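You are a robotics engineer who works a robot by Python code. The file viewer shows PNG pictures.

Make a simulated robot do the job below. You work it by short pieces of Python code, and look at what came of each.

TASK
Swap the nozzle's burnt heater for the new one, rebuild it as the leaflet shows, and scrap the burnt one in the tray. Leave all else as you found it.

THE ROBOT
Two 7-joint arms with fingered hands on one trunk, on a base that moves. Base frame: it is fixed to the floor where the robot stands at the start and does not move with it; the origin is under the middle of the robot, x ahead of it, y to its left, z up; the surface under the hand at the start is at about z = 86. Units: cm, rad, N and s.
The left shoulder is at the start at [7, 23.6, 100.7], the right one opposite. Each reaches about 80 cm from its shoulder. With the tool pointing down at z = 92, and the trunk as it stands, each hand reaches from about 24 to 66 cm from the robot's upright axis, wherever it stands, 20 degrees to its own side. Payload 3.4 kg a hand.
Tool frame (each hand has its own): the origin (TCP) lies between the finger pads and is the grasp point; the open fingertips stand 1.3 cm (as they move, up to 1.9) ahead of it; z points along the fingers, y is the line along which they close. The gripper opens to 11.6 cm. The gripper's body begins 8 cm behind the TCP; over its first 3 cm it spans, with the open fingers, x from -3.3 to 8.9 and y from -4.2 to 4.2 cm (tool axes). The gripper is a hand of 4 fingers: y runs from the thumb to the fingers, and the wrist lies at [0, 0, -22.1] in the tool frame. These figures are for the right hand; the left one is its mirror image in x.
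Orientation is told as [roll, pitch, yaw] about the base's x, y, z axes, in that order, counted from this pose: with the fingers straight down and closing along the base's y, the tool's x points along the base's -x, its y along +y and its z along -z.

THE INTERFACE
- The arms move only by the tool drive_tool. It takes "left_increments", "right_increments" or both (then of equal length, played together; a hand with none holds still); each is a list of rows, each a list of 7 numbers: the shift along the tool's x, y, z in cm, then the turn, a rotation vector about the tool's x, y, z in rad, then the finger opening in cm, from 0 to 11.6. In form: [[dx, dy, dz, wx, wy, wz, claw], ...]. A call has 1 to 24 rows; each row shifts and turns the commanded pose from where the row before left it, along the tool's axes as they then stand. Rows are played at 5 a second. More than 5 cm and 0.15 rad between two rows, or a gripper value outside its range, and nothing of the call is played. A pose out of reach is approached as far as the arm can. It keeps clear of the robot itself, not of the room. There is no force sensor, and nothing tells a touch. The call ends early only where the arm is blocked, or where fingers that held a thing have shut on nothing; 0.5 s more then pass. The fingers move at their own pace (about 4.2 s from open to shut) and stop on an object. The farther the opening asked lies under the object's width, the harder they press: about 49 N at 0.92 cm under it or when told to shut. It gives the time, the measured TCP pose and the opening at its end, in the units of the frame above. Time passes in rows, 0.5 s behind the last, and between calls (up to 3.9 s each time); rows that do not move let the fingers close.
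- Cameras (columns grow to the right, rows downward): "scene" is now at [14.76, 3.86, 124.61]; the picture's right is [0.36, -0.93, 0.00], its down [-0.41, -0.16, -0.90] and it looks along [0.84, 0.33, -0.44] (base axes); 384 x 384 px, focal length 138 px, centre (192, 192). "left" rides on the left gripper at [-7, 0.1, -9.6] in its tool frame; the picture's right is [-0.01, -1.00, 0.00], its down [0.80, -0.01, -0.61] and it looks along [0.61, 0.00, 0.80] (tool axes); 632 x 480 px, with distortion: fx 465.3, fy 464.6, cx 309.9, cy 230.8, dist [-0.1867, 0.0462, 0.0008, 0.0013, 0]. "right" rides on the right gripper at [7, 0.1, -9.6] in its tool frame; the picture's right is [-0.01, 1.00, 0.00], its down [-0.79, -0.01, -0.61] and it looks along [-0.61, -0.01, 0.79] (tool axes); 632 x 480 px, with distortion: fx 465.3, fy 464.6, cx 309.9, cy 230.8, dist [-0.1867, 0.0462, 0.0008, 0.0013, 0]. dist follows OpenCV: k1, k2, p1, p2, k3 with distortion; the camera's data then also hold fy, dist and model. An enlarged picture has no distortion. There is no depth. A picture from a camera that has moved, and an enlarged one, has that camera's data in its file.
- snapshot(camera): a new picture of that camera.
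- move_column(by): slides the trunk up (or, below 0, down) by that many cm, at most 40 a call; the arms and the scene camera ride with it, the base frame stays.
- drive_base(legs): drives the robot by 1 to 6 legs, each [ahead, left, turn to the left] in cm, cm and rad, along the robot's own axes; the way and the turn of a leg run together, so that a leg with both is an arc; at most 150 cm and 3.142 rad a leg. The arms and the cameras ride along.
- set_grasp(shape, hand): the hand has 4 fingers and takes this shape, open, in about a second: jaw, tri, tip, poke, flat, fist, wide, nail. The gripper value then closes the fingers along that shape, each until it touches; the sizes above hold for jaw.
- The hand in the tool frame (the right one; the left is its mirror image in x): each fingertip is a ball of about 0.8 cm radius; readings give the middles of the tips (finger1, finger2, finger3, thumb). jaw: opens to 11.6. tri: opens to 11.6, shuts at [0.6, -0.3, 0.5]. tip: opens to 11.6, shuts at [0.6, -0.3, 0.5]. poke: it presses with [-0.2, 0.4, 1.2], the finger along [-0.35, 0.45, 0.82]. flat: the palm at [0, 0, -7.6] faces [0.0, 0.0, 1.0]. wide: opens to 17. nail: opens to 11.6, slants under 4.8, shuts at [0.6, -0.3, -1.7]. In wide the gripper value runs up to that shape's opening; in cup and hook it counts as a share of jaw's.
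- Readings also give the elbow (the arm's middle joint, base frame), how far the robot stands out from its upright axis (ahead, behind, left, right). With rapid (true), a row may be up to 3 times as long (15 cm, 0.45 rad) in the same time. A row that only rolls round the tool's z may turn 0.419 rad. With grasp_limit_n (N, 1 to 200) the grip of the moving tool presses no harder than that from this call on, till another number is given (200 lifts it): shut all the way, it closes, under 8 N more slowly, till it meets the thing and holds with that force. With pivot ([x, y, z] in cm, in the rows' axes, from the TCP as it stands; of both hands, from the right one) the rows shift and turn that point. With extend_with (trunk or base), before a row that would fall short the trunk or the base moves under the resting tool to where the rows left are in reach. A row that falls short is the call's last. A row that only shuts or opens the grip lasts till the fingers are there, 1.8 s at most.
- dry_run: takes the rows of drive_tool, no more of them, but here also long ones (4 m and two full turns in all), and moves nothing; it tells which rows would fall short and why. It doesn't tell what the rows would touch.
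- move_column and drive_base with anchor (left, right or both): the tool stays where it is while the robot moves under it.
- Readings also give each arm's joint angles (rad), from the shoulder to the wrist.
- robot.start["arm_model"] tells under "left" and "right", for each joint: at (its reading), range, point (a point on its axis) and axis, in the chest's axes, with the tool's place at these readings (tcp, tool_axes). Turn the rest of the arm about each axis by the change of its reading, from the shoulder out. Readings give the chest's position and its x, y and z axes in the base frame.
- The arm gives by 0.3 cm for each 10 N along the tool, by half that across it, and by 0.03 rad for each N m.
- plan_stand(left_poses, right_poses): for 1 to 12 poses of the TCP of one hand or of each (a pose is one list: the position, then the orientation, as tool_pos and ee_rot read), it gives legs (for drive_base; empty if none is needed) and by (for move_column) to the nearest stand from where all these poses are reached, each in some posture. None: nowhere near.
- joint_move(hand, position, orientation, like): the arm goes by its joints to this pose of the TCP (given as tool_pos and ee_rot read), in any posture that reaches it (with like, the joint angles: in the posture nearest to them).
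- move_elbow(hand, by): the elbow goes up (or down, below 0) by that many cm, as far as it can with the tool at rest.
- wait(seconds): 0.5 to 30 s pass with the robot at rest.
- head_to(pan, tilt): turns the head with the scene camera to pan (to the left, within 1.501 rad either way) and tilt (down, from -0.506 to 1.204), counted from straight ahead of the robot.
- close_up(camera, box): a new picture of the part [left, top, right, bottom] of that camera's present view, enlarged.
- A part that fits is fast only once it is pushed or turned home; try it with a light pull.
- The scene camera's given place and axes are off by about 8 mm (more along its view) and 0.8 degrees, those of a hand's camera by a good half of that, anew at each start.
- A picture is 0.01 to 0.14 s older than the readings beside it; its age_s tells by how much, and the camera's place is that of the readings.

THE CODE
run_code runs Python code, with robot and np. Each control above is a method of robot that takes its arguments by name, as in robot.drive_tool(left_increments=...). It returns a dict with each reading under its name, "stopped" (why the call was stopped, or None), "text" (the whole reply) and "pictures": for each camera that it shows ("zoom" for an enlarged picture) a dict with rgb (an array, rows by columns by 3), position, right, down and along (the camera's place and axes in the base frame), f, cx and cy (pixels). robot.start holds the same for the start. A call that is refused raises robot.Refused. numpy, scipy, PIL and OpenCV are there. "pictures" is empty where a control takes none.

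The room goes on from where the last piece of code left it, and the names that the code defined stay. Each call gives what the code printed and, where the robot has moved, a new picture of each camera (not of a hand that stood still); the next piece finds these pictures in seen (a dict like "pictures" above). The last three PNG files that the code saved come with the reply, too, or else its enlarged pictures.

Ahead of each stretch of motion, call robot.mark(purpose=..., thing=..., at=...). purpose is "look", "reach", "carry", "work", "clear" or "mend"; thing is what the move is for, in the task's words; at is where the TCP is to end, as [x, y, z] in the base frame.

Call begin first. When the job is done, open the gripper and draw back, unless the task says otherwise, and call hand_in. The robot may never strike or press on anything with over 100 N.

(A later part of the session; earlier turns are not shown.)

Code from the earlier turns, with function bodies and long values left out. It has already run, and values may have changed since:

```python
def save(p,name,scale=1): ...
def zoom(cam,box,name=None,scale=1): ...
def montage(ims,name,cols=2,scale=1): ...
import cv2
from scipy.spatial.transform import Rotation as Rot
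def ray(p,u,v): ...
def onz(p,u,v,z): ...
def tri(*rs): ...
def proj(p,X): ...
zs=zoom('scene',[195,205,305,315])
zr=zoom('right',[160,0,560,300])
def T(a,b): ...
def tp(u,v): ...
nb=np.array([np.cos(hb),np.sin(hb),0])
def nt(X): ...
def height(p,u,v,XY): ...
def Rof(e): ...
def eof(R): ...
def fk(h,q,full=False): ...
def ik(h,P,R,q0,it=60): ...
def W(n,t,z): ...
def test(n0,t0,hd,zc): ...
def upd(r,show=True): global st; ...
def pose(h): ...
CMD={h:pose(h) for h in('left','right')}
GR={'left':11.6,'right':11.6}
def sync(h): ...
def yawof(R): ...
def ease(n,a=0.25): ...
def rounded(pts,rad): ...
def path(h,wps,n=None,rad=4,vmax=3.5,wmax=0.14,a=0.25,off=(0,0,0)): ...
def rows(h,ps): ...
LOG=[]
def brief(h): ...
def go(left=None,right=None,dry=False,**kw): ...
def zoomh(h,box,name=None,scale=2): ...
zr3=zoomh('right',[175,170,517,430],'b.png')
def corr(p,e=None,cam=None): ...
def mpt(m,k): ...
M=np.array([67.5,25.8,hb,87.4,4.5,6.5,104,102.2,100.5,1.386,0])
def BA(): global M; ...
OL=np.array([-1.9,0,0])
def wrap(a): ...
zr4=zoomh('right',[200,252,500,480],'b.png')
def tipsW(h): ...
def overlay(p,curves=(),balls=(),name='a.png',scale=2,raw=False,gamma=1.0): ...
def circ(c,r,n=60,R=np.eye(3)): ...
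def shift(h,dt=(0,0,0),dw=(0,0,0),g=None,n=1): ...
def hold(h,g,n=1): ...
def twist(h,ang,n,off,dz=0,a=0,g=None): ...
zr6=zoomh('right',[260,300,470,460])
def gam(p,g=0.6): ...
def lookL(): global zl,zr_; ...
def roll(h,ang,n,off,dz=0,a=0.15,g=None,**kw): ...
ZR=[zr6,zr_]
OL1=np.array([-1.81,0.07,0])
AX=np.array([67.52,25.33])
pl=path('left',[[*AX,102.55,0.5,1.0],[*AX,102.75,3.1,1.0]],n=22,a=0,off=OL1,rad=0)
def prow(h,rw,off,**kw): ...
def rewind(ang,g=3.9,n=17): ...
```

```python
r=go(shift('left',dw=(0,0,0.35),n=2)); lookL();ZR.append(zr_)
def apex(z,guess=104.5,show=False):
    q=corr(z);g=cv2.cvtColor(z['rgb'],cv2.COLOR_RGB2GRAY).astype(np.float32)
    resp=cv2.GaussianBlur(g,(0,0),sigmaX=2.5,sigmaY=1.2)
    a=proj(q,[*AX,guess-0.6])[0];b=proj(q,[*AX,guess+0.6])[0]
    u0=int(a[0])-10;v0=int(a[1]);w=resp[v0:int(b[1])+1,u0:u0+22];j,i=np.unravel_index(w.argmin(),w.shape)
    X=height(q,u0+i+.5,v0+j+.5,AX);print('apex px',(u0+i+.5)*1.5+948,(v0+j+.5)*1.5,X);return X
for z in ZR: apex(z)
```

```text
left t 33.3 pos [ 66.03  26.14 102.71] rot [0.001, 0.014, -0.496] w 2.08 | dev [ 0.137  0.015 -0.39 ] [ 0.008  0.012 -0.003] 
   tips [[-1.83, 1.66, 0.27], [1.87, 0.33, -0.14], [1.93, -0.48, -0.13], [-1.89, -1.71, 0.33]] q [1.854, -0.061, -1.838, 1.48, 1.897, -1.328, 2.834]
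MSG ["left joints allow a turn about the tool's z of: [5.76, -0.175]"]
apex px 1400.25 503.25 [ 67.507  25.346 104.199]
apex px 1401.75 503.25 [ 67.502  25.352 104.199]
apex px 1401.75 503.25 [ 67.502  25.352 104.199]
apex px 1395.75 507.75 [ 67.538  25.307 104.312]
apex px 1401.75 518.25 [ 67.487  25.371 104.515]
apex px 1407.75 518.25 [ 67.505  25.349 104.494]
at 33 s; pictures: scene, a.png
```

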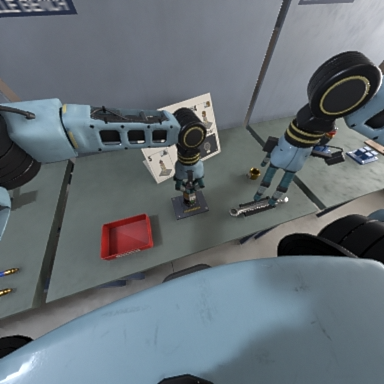

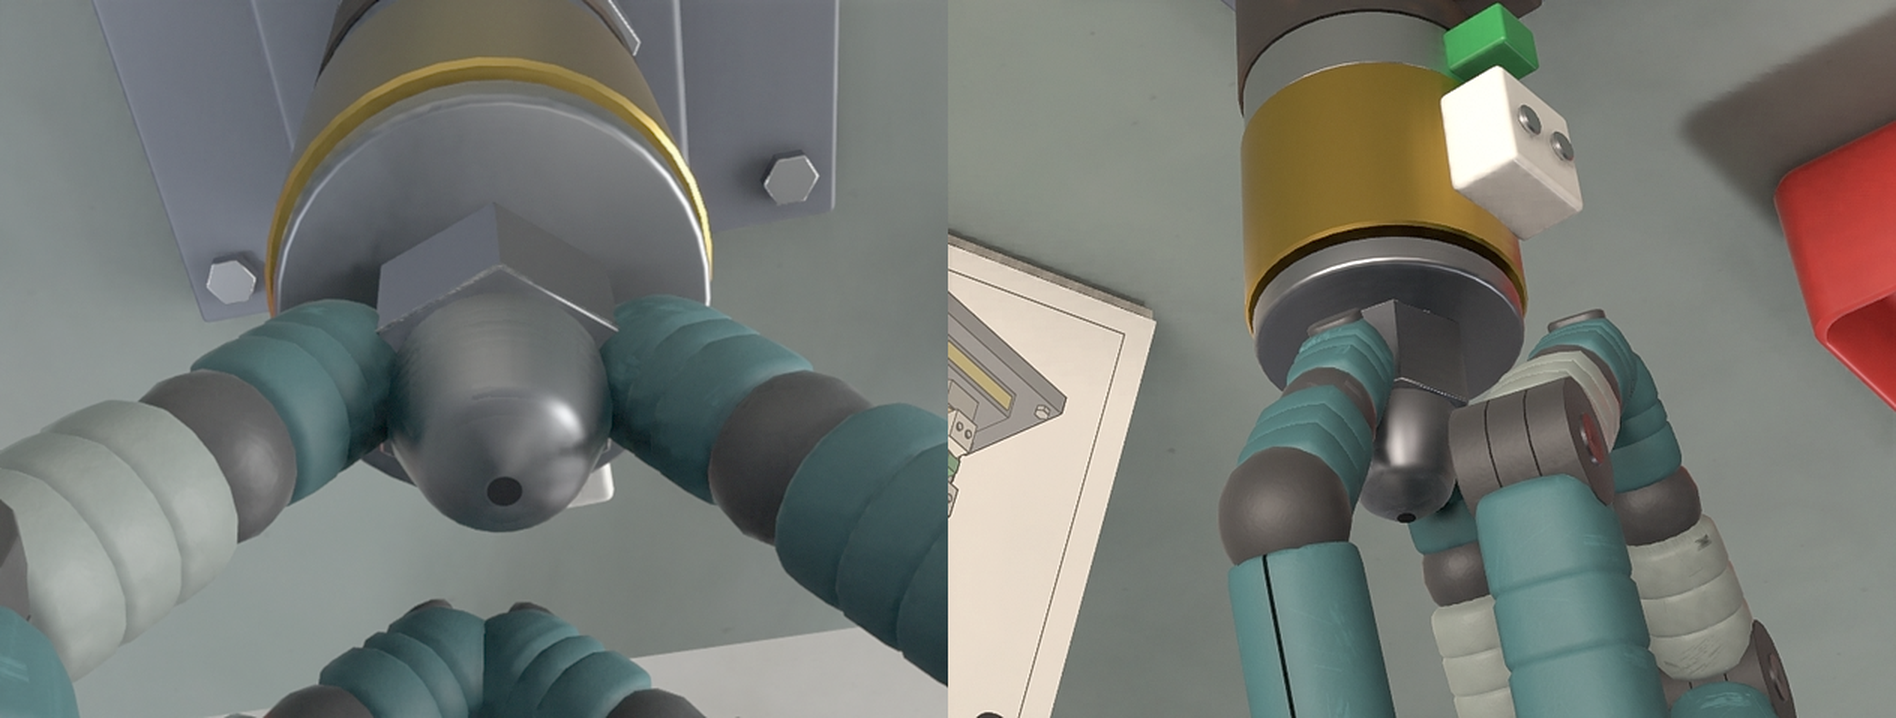

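```python
def rows(h,ps):
    P,R=CMD[h];out=[]
    for p,r,g in ps:
        out.append([round(float(x),6)+0.0 for x in np.r_[R.T@(p-P),Rot.from_matrix(R.T@r).as_rotvec(),np.clip(g,0,11.6)]]);P,R=p,r
    return out
def rewind(ang,zmid,zend,g=3.9,off=OL1):
    P,R=CMD['left'];c=P+R@OL1;s=np.sign(ang)
    def mk(a,k,z,c2,o): r=R@Rot.from_euler('z',-a).as_matrix();return (np.r_[c2[:2],z]-k*(r@o),r,g)
    out=[mk(0,1,zmid,c,OL1)]*2+[mk(s*.08,.55,zmid,c,OL1),mk(s*.225,0,zmid,AX,OL1)]
    m=abs(ang)-0.45;n=int(np.ceil(m/0.40))
    out+=[mk(s*(.225+m*(i+1)/n),0,zmid,AX,off) for i in range(n)]
    out+=[mk(ang-s*.08,.55,(zmid+zend)/2,AX,off),mk(ang,1,zend,AX,off)]
    return out
r=go(rewind(-5*np.pi/3,102.8,102.6)); lookL();apex(zr_)
P,R=pose('left');print('pinch',P+R@OL1)
```

```text
left t 37.4 pos [ 66.04  24.37 102.71] rot [0.001, -0.004, 0.548] w 3.74 | dev [0.023 0.052 0.11 ] [ 0.003 -0.003 -0.006] 
   tips [[-1.93, 2.71, 0.59], [1.91, 2.75, 0.43], [1.91, -2.8, 0.41], [-1.78, -2.72, 0.51]] q [1.628, -0.094, -1.623, 1.384, 1.637, -1.527, -2.389]
MSG ["left joints allow a turn about the tool's z of: [0.524, -5.411]"]
apex px 1400.25 515.25 [ 67.527  25.321 104.442]
pinch [ 67.548  25.373 102.717]
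at 37 s; pictures: scene, left, a.png
```

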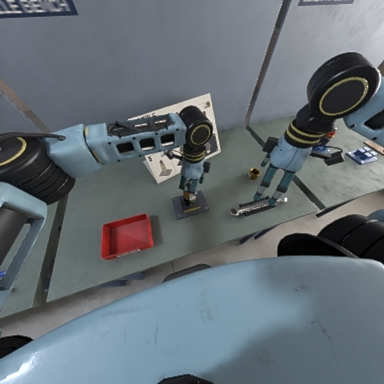

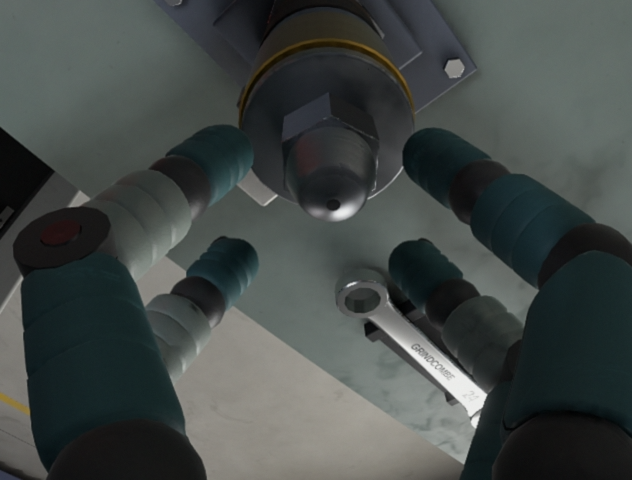

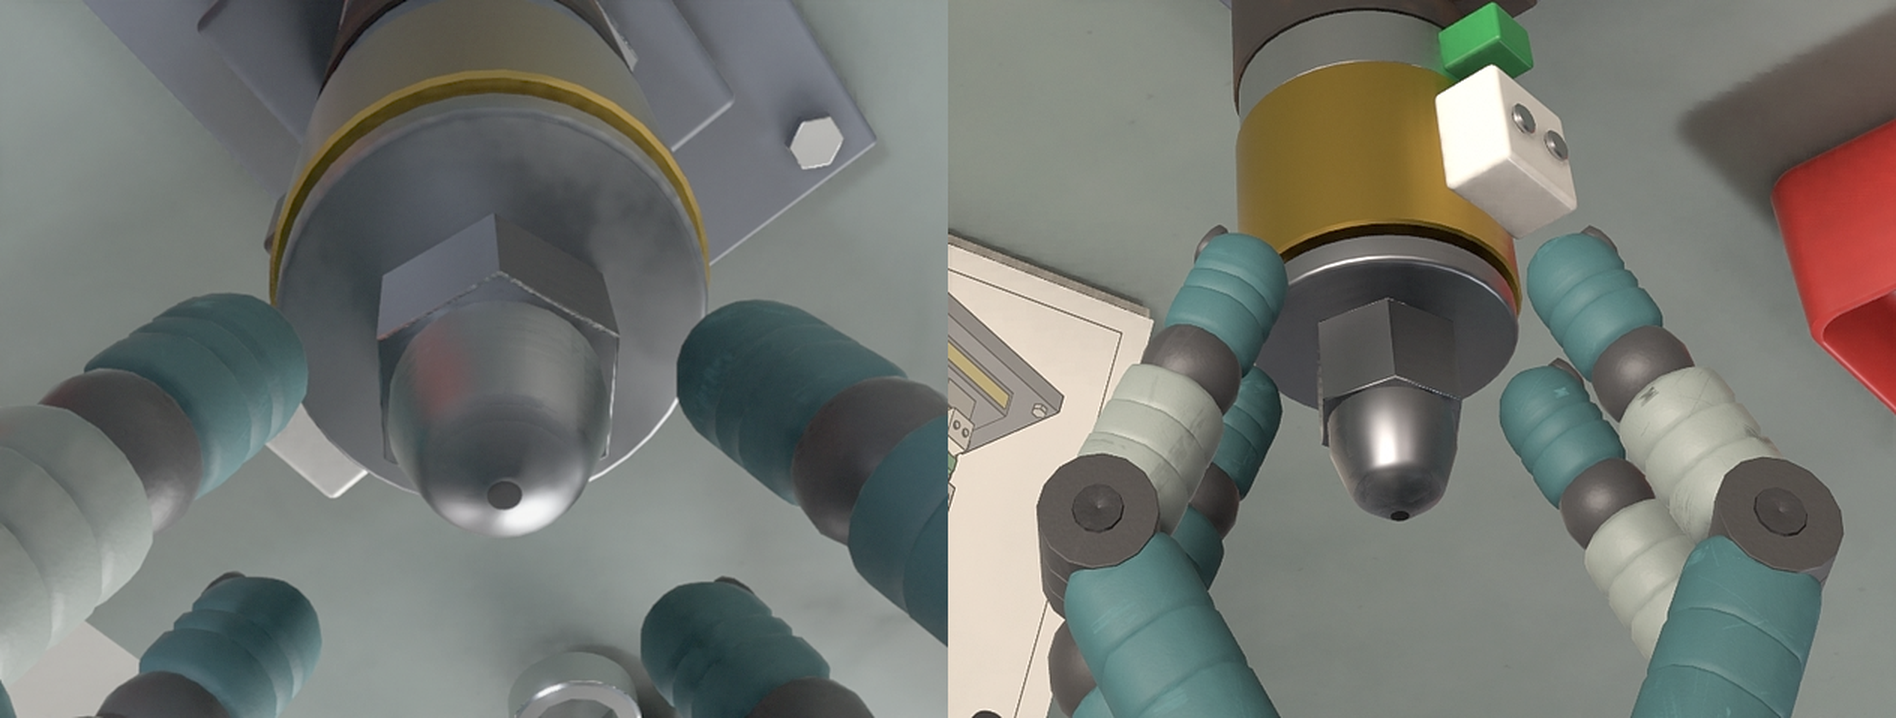

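```python
robot.mark(purpose='work',thing='nozzle tip',at=[65.9,26.1,103.0])
p0=shift('left',dw=(0,0,-0.08),g=1.0);CM=CMD['left'];CMD['left']=p0[-1][:2];GR['left']=1.0
p=p0+hold('left',1.0,2)+twist('left',2.618,18,OL1,dz=0.32);CMD['left']=CM
r=go(p); apex(zoomh('right',[260,300,470,460]),104.7)
r=go(twist('left',2.618,18,OL1,dz=0.3)); lookL();apex(zr_,104.9)
```

```text
left t 42.8 pos [ 69.35  25.47 102.74] rot [0.005, 0.003, -3.115] w 1.57 | dev [ 0.023  0.015 -0.1  ] [-0.005 -0.003 -0.004] 
   tips [[-1.86, 1.7, 0.52], [1.88, 0.38, -0.01], [1.95, -0.54, 0.02], [-1.98, -1.5, 0.4]] q [1.7, -0.045, -1.705, 1.361, 1.721, -1.456, 0.143]
MSG ["left joints allow a turn about the tool's z of: [3.142, -2.967]"]
apex px 1400.25 521.25 [ 67.524  25.325 104.53 ]
left t 47.0 pos [ 66.13  26.1  102.95] rot [0.004, 0.004, -0.498] w 1.46 | dev [ 0.237 -0.025 -0.19 ] [ 0.005  0.002 -0.005] 
   tips [[-1.99, 1.68, 0.38], [1.88, 0.38, -0.01], [1.95, -0.54, 0.02], [-1.78, -1.71, 0.55]] q [1.85, -0.061, -1.827, 1.48, 1.881, -1.335, 2.84]
MSG ["left joints allow a turn about the tool's z of: [5.76, -0.175]"]
apex px 1404.75 528.75 [ 67.47   25.392 104.487]
at 47 s; pictures: scene, left, a.png
```

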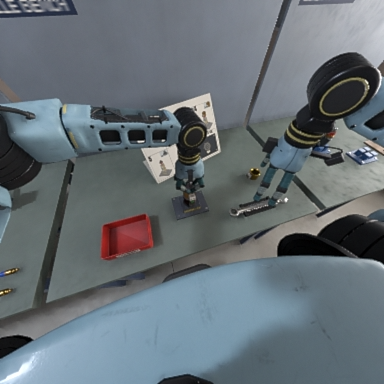

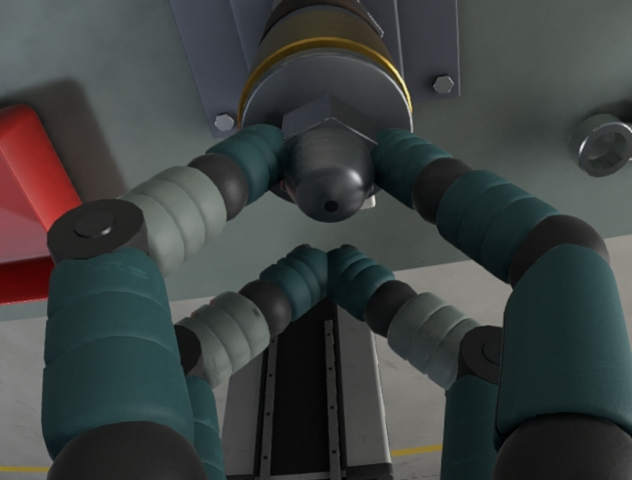

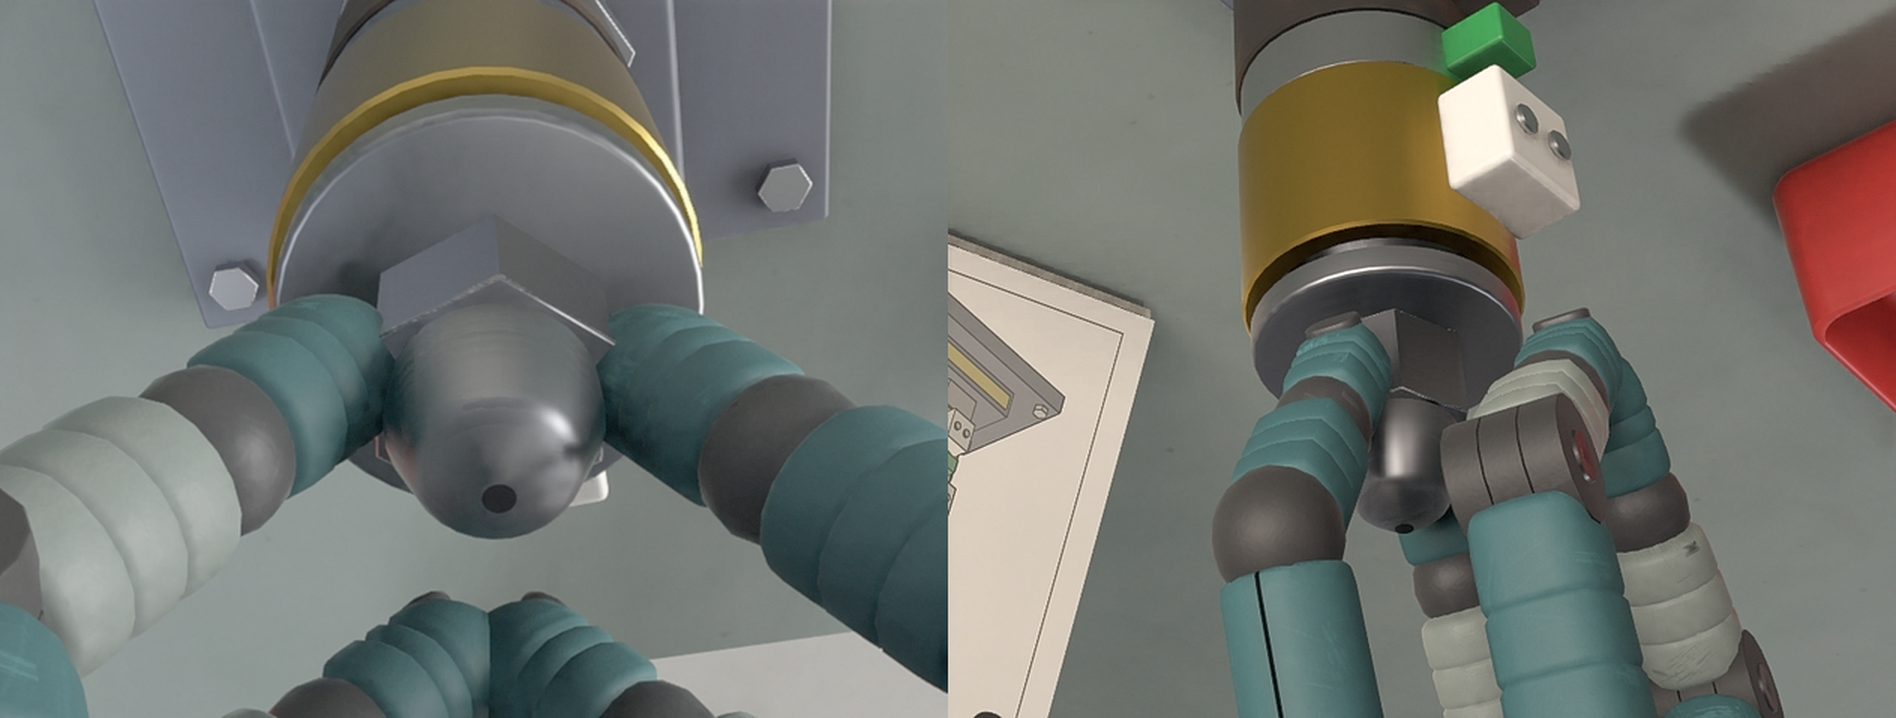

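```python
tmpl=cv2.cvtColor(zr6['rgb'],cv2.COLOR_RGB2GRAY)[5:150,330:420]
def rise(z,guess):
    g=cv2.cvtColor(z['rgb'],cv2.COLOR_RGB2GRAY);m=cv2.matchTemplate(g,tmpl,cv2.TM_CCOEFF_NORMED);j,i=np.unravel_index(m.argmax(),m.shape)
    q=dict(zr6);q['rgb']=z['rgb'];q['cx']=zr6['cx']+i-330;q['cy']=zr6['cy']+j-5
    X=apex(q,guess);print('shift',i-330,j-5,'rise',round(X[2]-104.2,3));return X[2]-104.2
rise(zr_,104.7)
r=go(rewind(-5*np.pi/3,103.0,102.78))
r=go(hold('left',0,2)+twist('left',2.618,18,OL1,dz=0.4,g=0)); lookL();rise(zr_,104.9)
```

```text
apex px 1404.75 528.75 [ 67.472  25.39  104.681]
shift -1 -1 rise 0.481
left t 51.1 pos [ 66.12  24.52 102.98] rot [0.002, -0.002, 0.546] w 3.92 | dev [0.103 0.202 0.2  ] [ 0.003 -0.001 -0.008] 
   tips [[-1.91, 2.85, 0.41], [1.95, 2.71, 0.43], [1.88, -2.72, 0.46], [-1.86, -2.84, 0.4]] q [1.634, -0.093, -1.62, 1.386, 1.641, -1.529, -2.395]
MSG ["left joints allow a turn about the tool's z of: [0.524, -5.411]"]
left t 57.4 pos [ 69.21  25.38 103.01] rot [0.002, 0.002, -3.114] w 1.53 | dev [-0.117 -0.075 -0.17 ] [-0.002 -0.002 -0.003] 
   tips [[-1.86, 1.66, 0.42], [1.89, 0.45, 0.41], [1.93, -0.42, 0.37], [-1.88, -1.67, 0.2]] q [1.702, -0.044, -1.695, 1.36, 1.723, -1.466, 0.145]
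MSG ["left joints allow a turn about the tool's z of: [3.142, -2.967]"]
apex px 1403.25 534.75 [ 67.475  25.386 104.733]
shift -2 1 rise 0.533
at 57 s; pictures: scene, left, a.png
```

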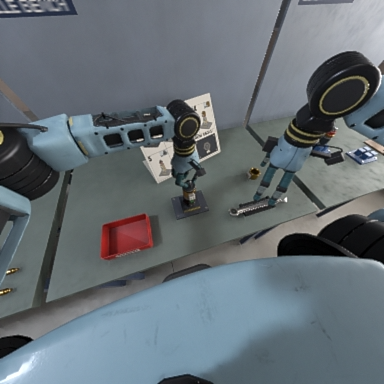

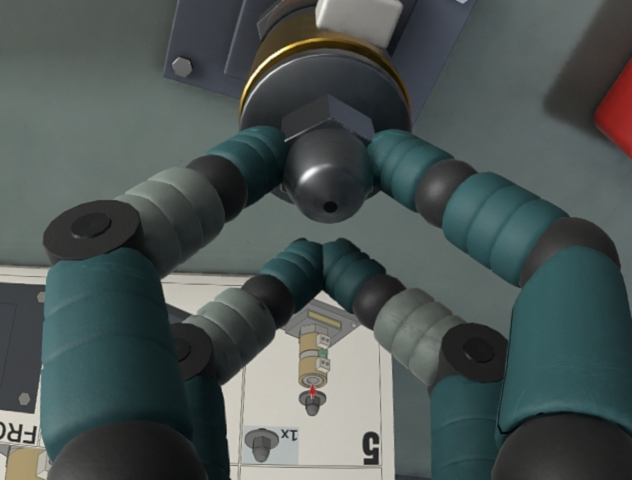

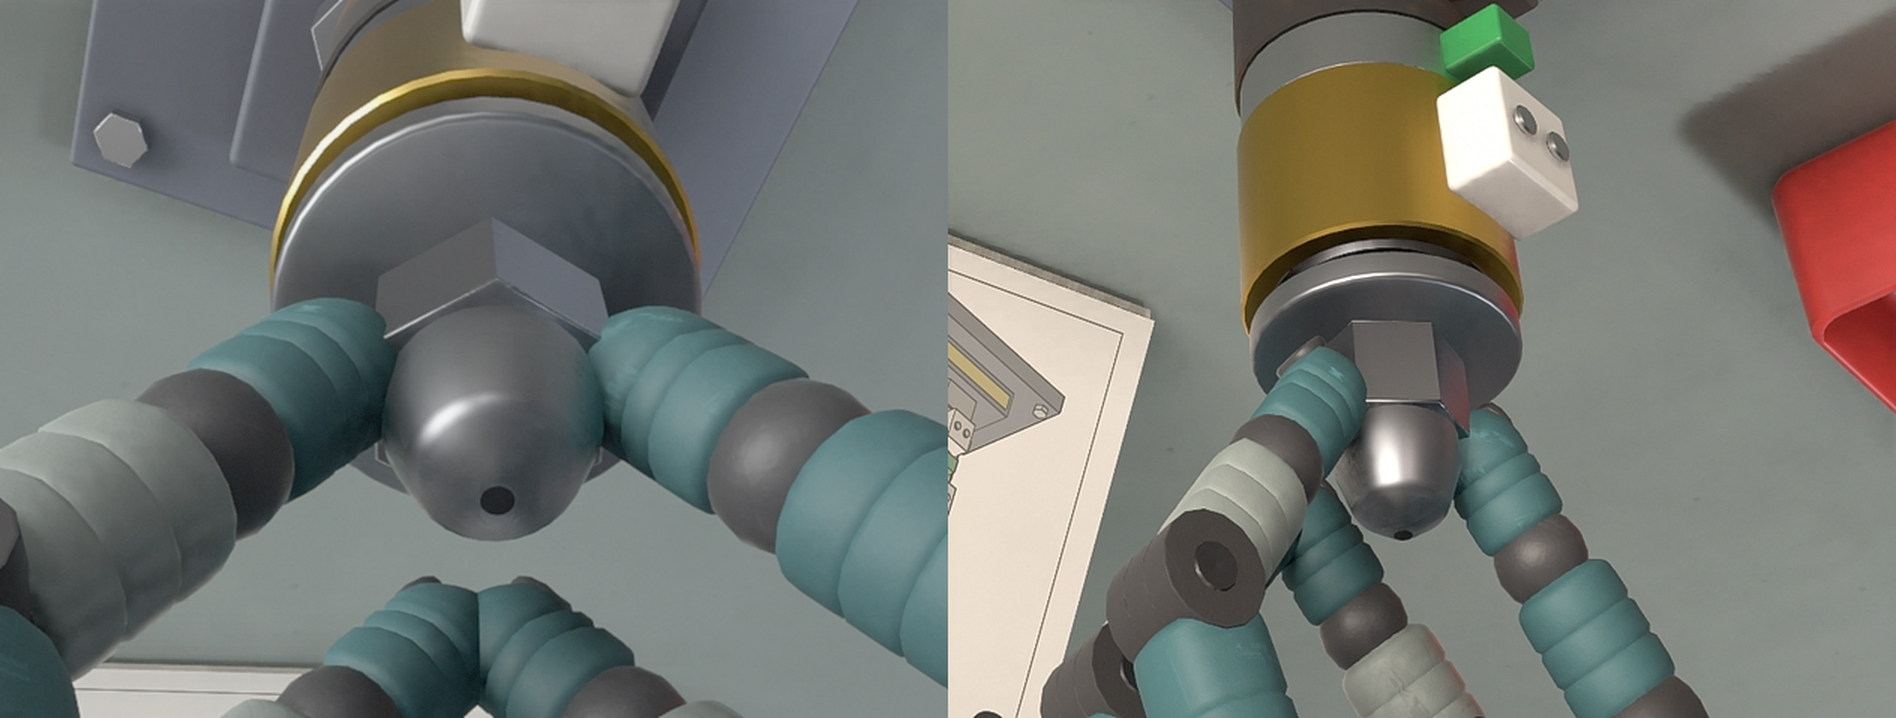

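```python
r=go(twist('left',2.618,18,OL1,dz=0.25,g=0)); lookL();rise(zr_,105.0)
TURN=5.56+2*5.236;print('expected',TURN/2/np.pi*.25)
```

```text
left t 61.5 pos [ 66.11  26.1  103.07] rot [0.006, 0.003, -0.498] w 1.54 | dev [ 0.217 -0.025 -0.36 ] [ 0.007 -0.    -0.005] 
   tips [[-1.86, 1.66, 0.42], [1.89, 0.45, 0.41], [1.93, -0.42, 0.37], [-1.9, -1.59, 0.37]] q [1.84, -0.058, -1.81, 1.478, 1.866, -1.356, 2.843]
MSG ["left joints allow a turn about the tool's z of: [5.76, -0.175]"]
apex px 1407.75 540.75 [ 67.467  25.396 104.864]
shift 0 0 rise 0.664
expected 0.6378930119123165
at 61 s; pictures: scene, left, a.png
```

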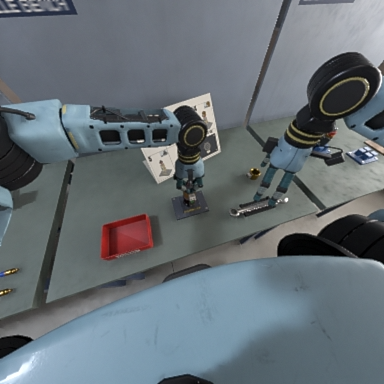

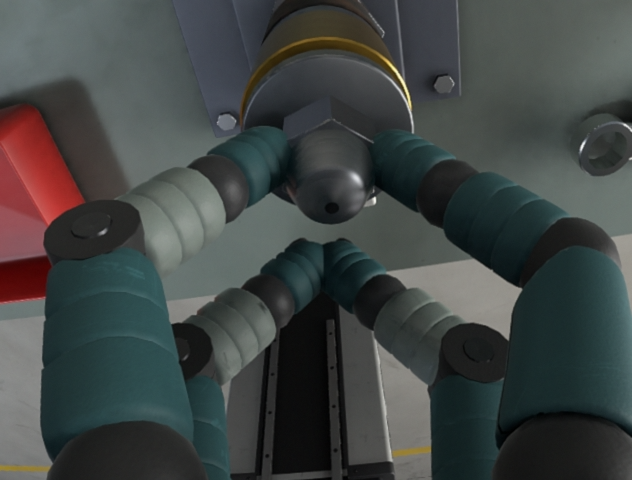

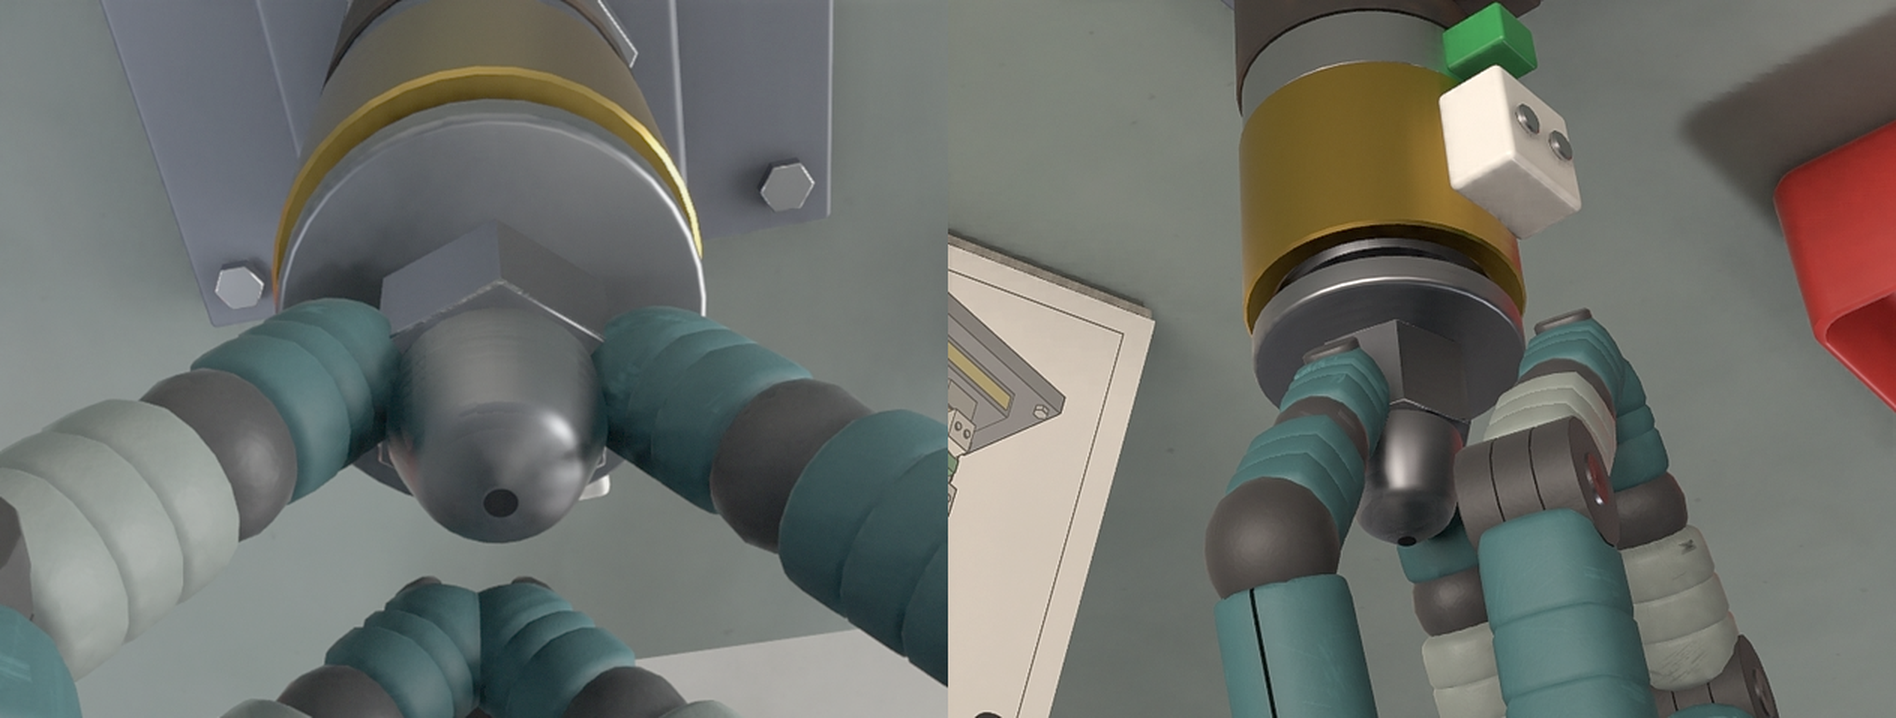

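```python
r=go(rewind(-5*np.pi/3,103.2,102.95))
r=go(hold('left',0,1)+twist('left',2.618,18,OL1,dz=0.45,g=0)); lookL();h_=rise(zr_,105.1)
TURN+=2.618;print('expected',TURN/2/np.pi*.25)
if h_<TURN/2/np.pi*.25+0.12:
    r=go(twist('left',2.618,18,OL1,dz=0.22,g=0)); lookL();rise(zr_,105.3)
    TURN+=2.618;print('expected',TURN/2/np.pi*.25)
```

```text
left t 65.6 pos [ 66.08  24.49 103.06] rot [0.005, -0.004, 0.546] w 3.83 | dev [0.062 0.172 0.11 ] [ 0.006 -0.001 -0.008] 
   tips [[-1.9, 2.85, 0.45], [1.94, 2.71, 0.3], [1.87, -2.78, 0.47], [-1.78, -2.77, 0.53]] q [1.632, -0.096, -1.611, 1.381, 1.637, -1.541, -2.396]
MSG ["left joints allow a turn about the tool's z of: [0.524, -5.411]"]
left t 71.8 pos [ 69.33  25.4  103.21] rot [0.007, 0.004, -3.119] w 1.45 | dev [ 0.003 -0.055 -0.19 ] [-0.007 -0.004 -0.008] 
   tips [[-1.88, 1.7, 0.41], [1.92, 0.44, 0.29], [1.94, -0.29, 0.43], [-1.88, -1.61, 0.26]] q [1.702, -0.042, -1.693, 1.363, 1.721, -1.464, 0.138]
MSG ["left joints allow a turn about the tool's z of: [3.142, -2.967]"]
apex px 1403.25 546.75 [ 67.473  25.388 104.967]
shift -3 0 rise 0.767
expected 0.742059922165962
left t 76.0 pos [ 66.16  26.27 103.32] rot [0.004, 0.003, -0.505] w 1.46 | dev [ 0.267  0.145 -0.3  ] [ 0.005  0.001 -0.012] 
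   tips [[-1.9, 1.65, 0.4], [1.92, 0.44, 0.29], [1.94, -0.29, 0.43], [-1.88, -1.61, 0.26]] q [1.836, -0.054, -1.801, 1.482, 1.861, -1.361, 2.838]
MSG ["left joints allow a turn about the tool's z of: [5.76, -0.175]"]
apex px 1409.25 552.75 [ 67.45   25.417 105.098]
shift -1 -1 rise 0.898
expected 0.8462268324196074
at 76 s; pictures: scene, a.png
```

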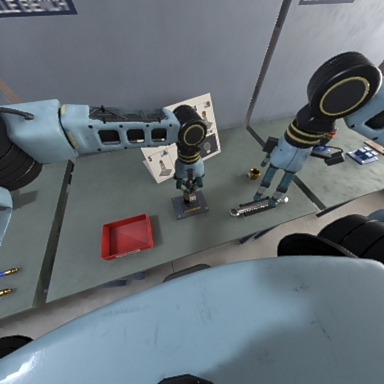

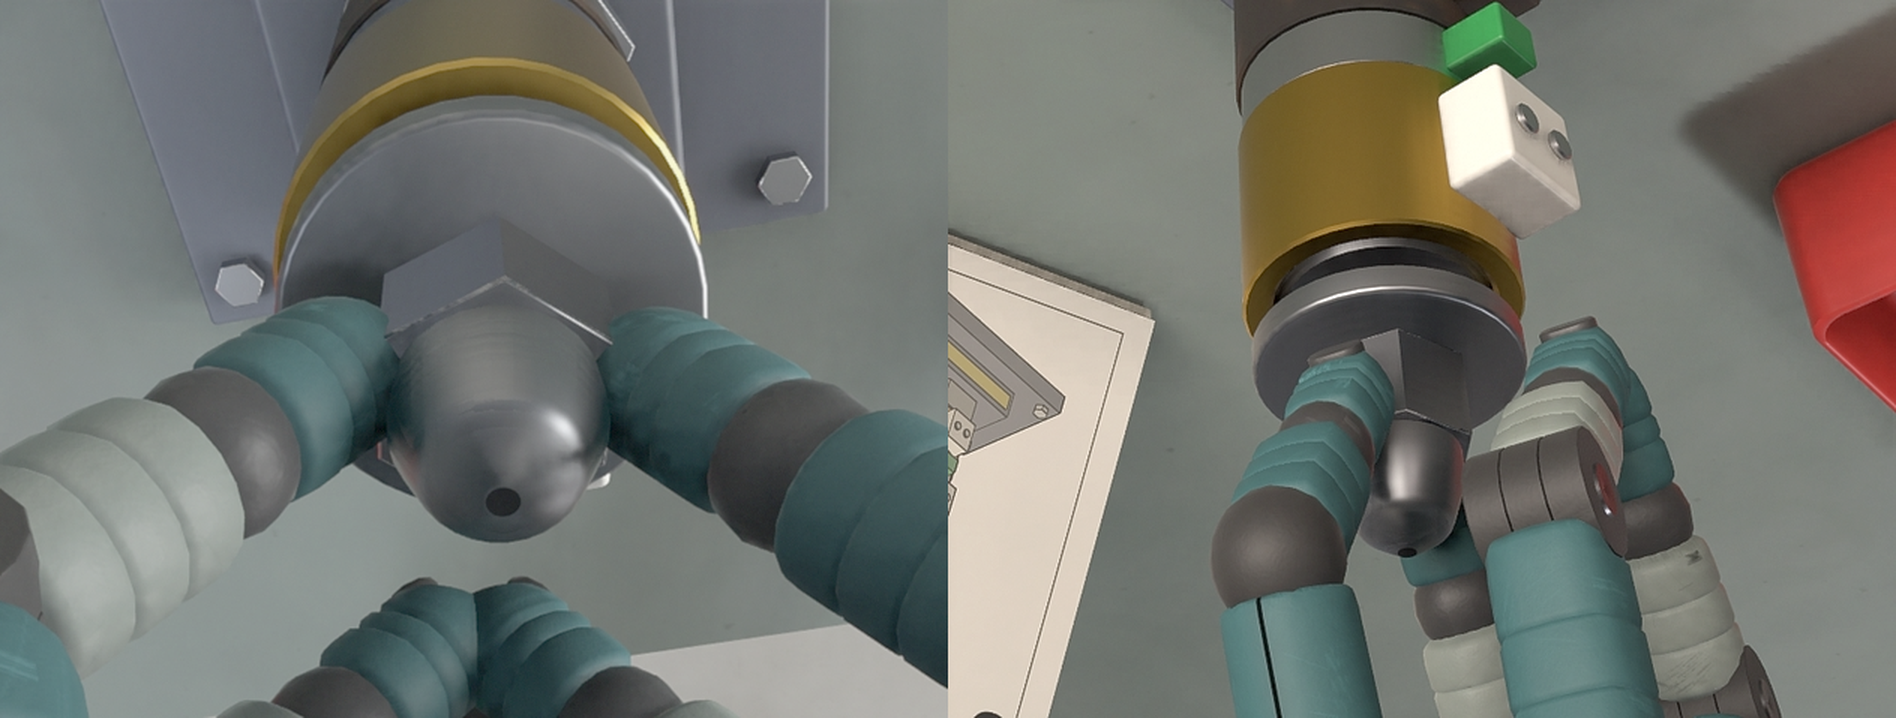

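```python
CMD['left']=(CMD['left'][0]+np.array([0.07,0.11,0.1]),CMD['left'][1])
r=go(rewind(-5*np.pi/3,103.5,103.25))
r=go(hold('left',0,1)+twist('left',2.618,18,OL1,dz=0.45,g=0)); lookL();h_=rise(zr_,105.3)
TURN+=2.618;print('expected',TURN/2/np.pi*.25)
if h_<TURN/2/np.pi*.25+0.14:
    r=go(twist('left',2.618,18,OL1,dz=0.22,g=0)); lookL();rise(zr_,105.5)
    TURN+=2.618;print('expected',TURN/2/np.pi*.25)
```

```text
left t 80.1 pos [ 66.    24.25 103.06] rot [0.001, -0.003, 0.541] w 3.85 | dev [-0.018 -0.068 -0.19 ] [ 0.002 -0.002 -0.013] 
   tips [[-1.91, 2.78, 0.39], [1.87, 2.73, 0.49], [1.94, -2.71, 0.5], [-1.78, -2.69, 0.5]] q [1.627, -0.101, -1.607, 1.379, 1.63, -1.539, -2.395]
MSG ["left joints allow a turn about the tool's z of: [0.524, -5.411]"]
left t 86.1 pos [ 69.45  25.48 103.14] rot [-0.001, 0.003, -3.124] w 1.33 | dev [ 0.123  0.025 -0.56 ] [ 0.001 -0.003 -0.013] 
   tips [[-1.96, 1.67, 0.33], [1.94, 0.43, 0.31], [1.92, -0.39, 0.36], [-1.84, -1.48, 0.25]] q [1.698, -0.052, -1.686, 1.347, 1.714, -1.482, 0.131]
MSG ["left joints allow a turn about the tool's z of: [3.142, -2.967]"]
apex px 1403.25 555.75 [ 67.487  25.371 105.197]
shift -3 -3 rise 0.997
expected 0.9503937426732528
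left t 90.2 pos [ 66.01  26.17 103.63] rot [0.003, -0.001, -0.505] w 1.34 | dev [ 0.117  0.045 -0.29 ] [ 0.002 -0.002 -0.012] 
   tips [[-1.96, 1.67, 0.33], [1.94, 0.43, 0.31], [1.92, -0.39, 0.36], [-1.74, -1.4, 0.3]] q [1.826, -0.054, -1.782, 1.478, 1.847, -1.379, 2.843]
MSG ["left joints allow a turn about the tool's z of: [5.76, -0.175]"]
apex px 1407.75 593.25 [ 67.46   25.404 105.779]
shift -4 -1 rise 1.579
expected 1.0545606529268983
at 90 s; pictures: scene, left, a.png
```

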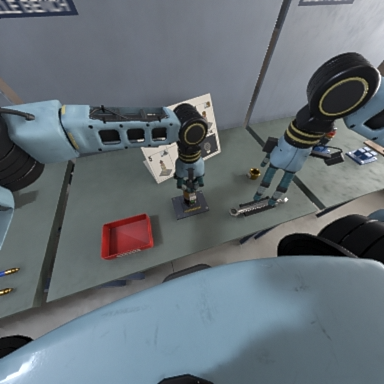

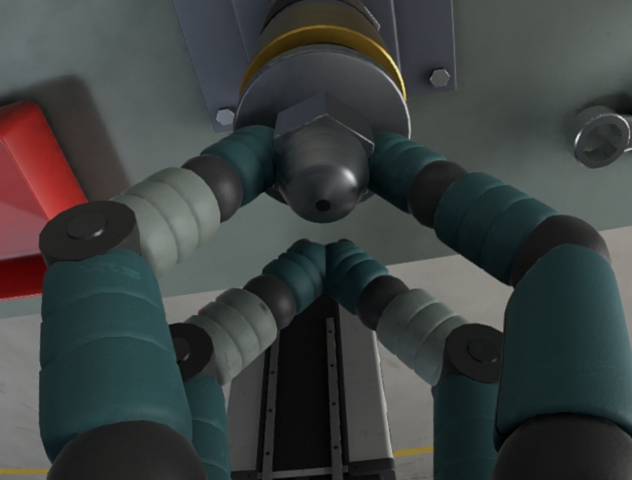

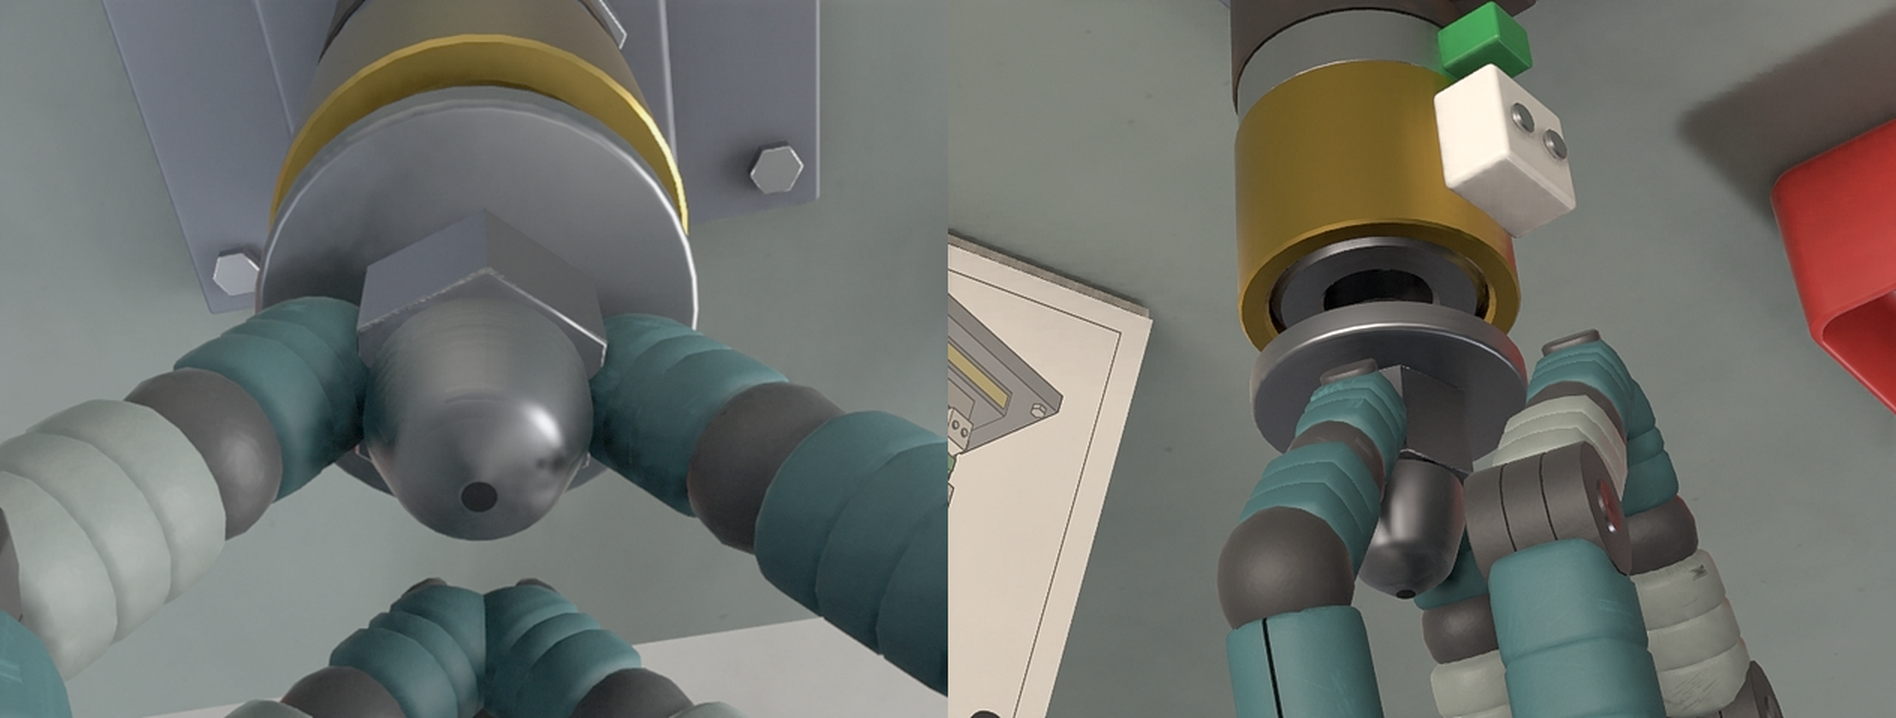

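```python
L_free=(pose('left'),zl,zr_,CMD['left'])
def oncyl(p,u,v,c,r):
    o,d=ray(p,u,v);e=o[:2]-c[:2];a=d[:2]@d[:2];b=e@d[:2];k=(-b-np.sqrt(b*b-a*(e@e-r*r)))/a;return o+k*d
q=corr(zr4)
for n,uv,r_ in [('flange bottom',(650,397),2.45),('heater top',(645,388),2.6),('upper/ring',(640,241),2.6),('ring/burnt',(632,192),2.55),('burnt bottom',(620,70),2.6)]: print(n,oncyl(q,uv[0]/2,uv[1]/2,M,r_))
overlay(zr4,[circ([M[0],M[1],z],2.6) for z in (100.45,96.85,95.65,92.05)],name='b.png')
# bench height from the plate's foot
q=corr(zr3);cn=np.array([M[0],M[1],0])+Rot.from_euler('z',M[2]).apply([-5.5,-7.5,0]);print('plate foot',height(q,611/2,23/2,cn),cn)
print('new heater top',tri(ray(corr(zs),731/2.5,224/2.5),ray(corr(zr),209/2,685/2)))
CMD['left']=(pose('left')[0],CMD['left'][1]);sync('right')
P=CMD['left'][0]
pl=path('left',[[P[0],P[1],P[2]+4,0,0],[*W(57,70,106),0,0],[*W(57,89,98),0,0]],rad=[2.5,8],n=22)
YN=M[2];dyr=YN-yawof(CMD['right'][1])
pr=hold('right',11.6,7)+path('right',[[*(AX-nb[:2]*1.0),110,dyr*0.85,8],[*AX,104.5,dyr,7.0]],rad=5,n=15)
print([round(float(np.linalg.norm((a[0]-b[0])[:2])),1) for a,b in zip(pl,pr)])
go(pl,pr,dry=True);
```

```text
flange bottom [ 65.519  23.96  100.413]
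heater top [ 65.448  23.803 100.317]
upper/ring [65.338 23.962 96.649]
ring/burnt [65.41  23.942 95.229]
burnt bottom [65.366 23.92  91.476]
plate foot [60.058 19.82  86.442] [60.074 19.801  0.   ]
new heater top (array([ 62.845, -11.392,  89.884]), [0.09826473698152322, 0.09826473698152599])
[22.5, 22.5, 23.1, 24.9, 27.4, 29.9, 32.6, 34.6, 36.1, 37.1, 37.7, 38.3, 38.9, 39.6, 40.2, 40.8, 41.4, 42.2, 43.1, 44.2, 45.2, 45.8]
left_increments 22 max step 2.768239441241671 0.0
right_increments 22 max step 2.168019097112846 0.07813635894383612
every row is in reach
left fingertips at the last pose, as now bent (base frame): [[82.5, 70.0, 97.7], [78.5, 70.6, 97.8], [78.2, 69.9, 97.8], [80.8, 67.3, 97.8]]
right fingertips at the last pose, as now bent (base frame): [[67.6, 32.1, 104.0], [71.2, 31.0, 104.0], [67.3, 18.4, 104.0], [63.7, 19.5, 104.0]]
at 90 s; pictures: scene, b.png
```

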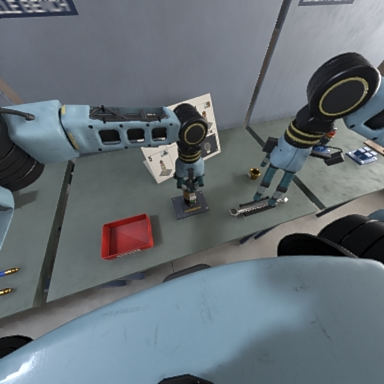

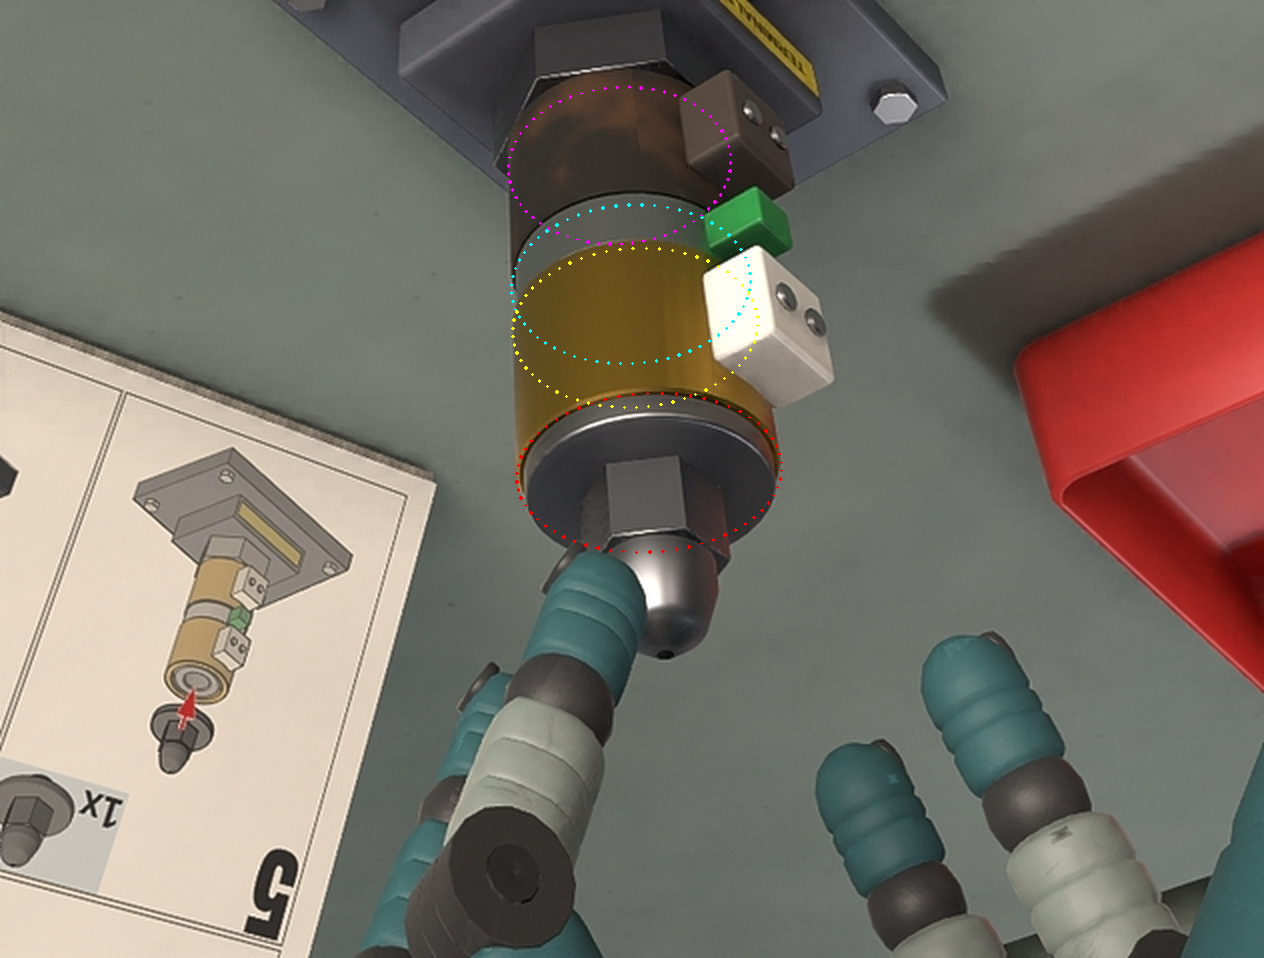

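```python
robot.mark(purpose='carry',thing='nozzle tip',at=[float(x) for x in pl[-1][0]])
r=go(pl,pr)
zr7=zoomh('right',[150,0,490,258],'a.png')
zl7=zoomh('left',[140,20,500,293]);zs7=zoomh('scene',[159,163,223,227])
montage([gam(zl7),zs7],'b.png',2,1.5)
```

```text
left t 95.8 pos [79.89 69.24 98.18] rot [0.002, -0.001, -0.506] w 1.33 | dev [ 0.305 -0.303  0.18 ] [ 0.001 -0.002 -0.013] 
   tips [[-1.96, 1.67, 0.33], [1.94, 0.43, 0.31], [1.92, -0.39, 0.36], [-1.93, -1.44, 0.26]] q [1.841, 1.412, -2.002, 2.053, 1.529, -1.407, 1.995]
right t 95.8 pos [ 67.49  25.26 104.39] rot [0.001, 0.001, -0.296] w 7.05 | dev [-0.03 -0.07 -0.11] [0.001 0.001 0.002] 
   tips [[1.86, 4.25, 0.52], [-1.91, 4.32, 0.56], [-1.87, -4.29, 0.49], [1.89, -4.31, 0.55]] q [2.166, 0.581, -2.149, 2.004, 1.951, -1.185, -0.368]
MSG ["left joints allow a turn about the tool's z of: [4.887, -0.873]", "right joints allow a turn about the tool's z of: [3.665, -2.618]"]
at 96 s; pictures: scene, right, left, a.png, b.png
```

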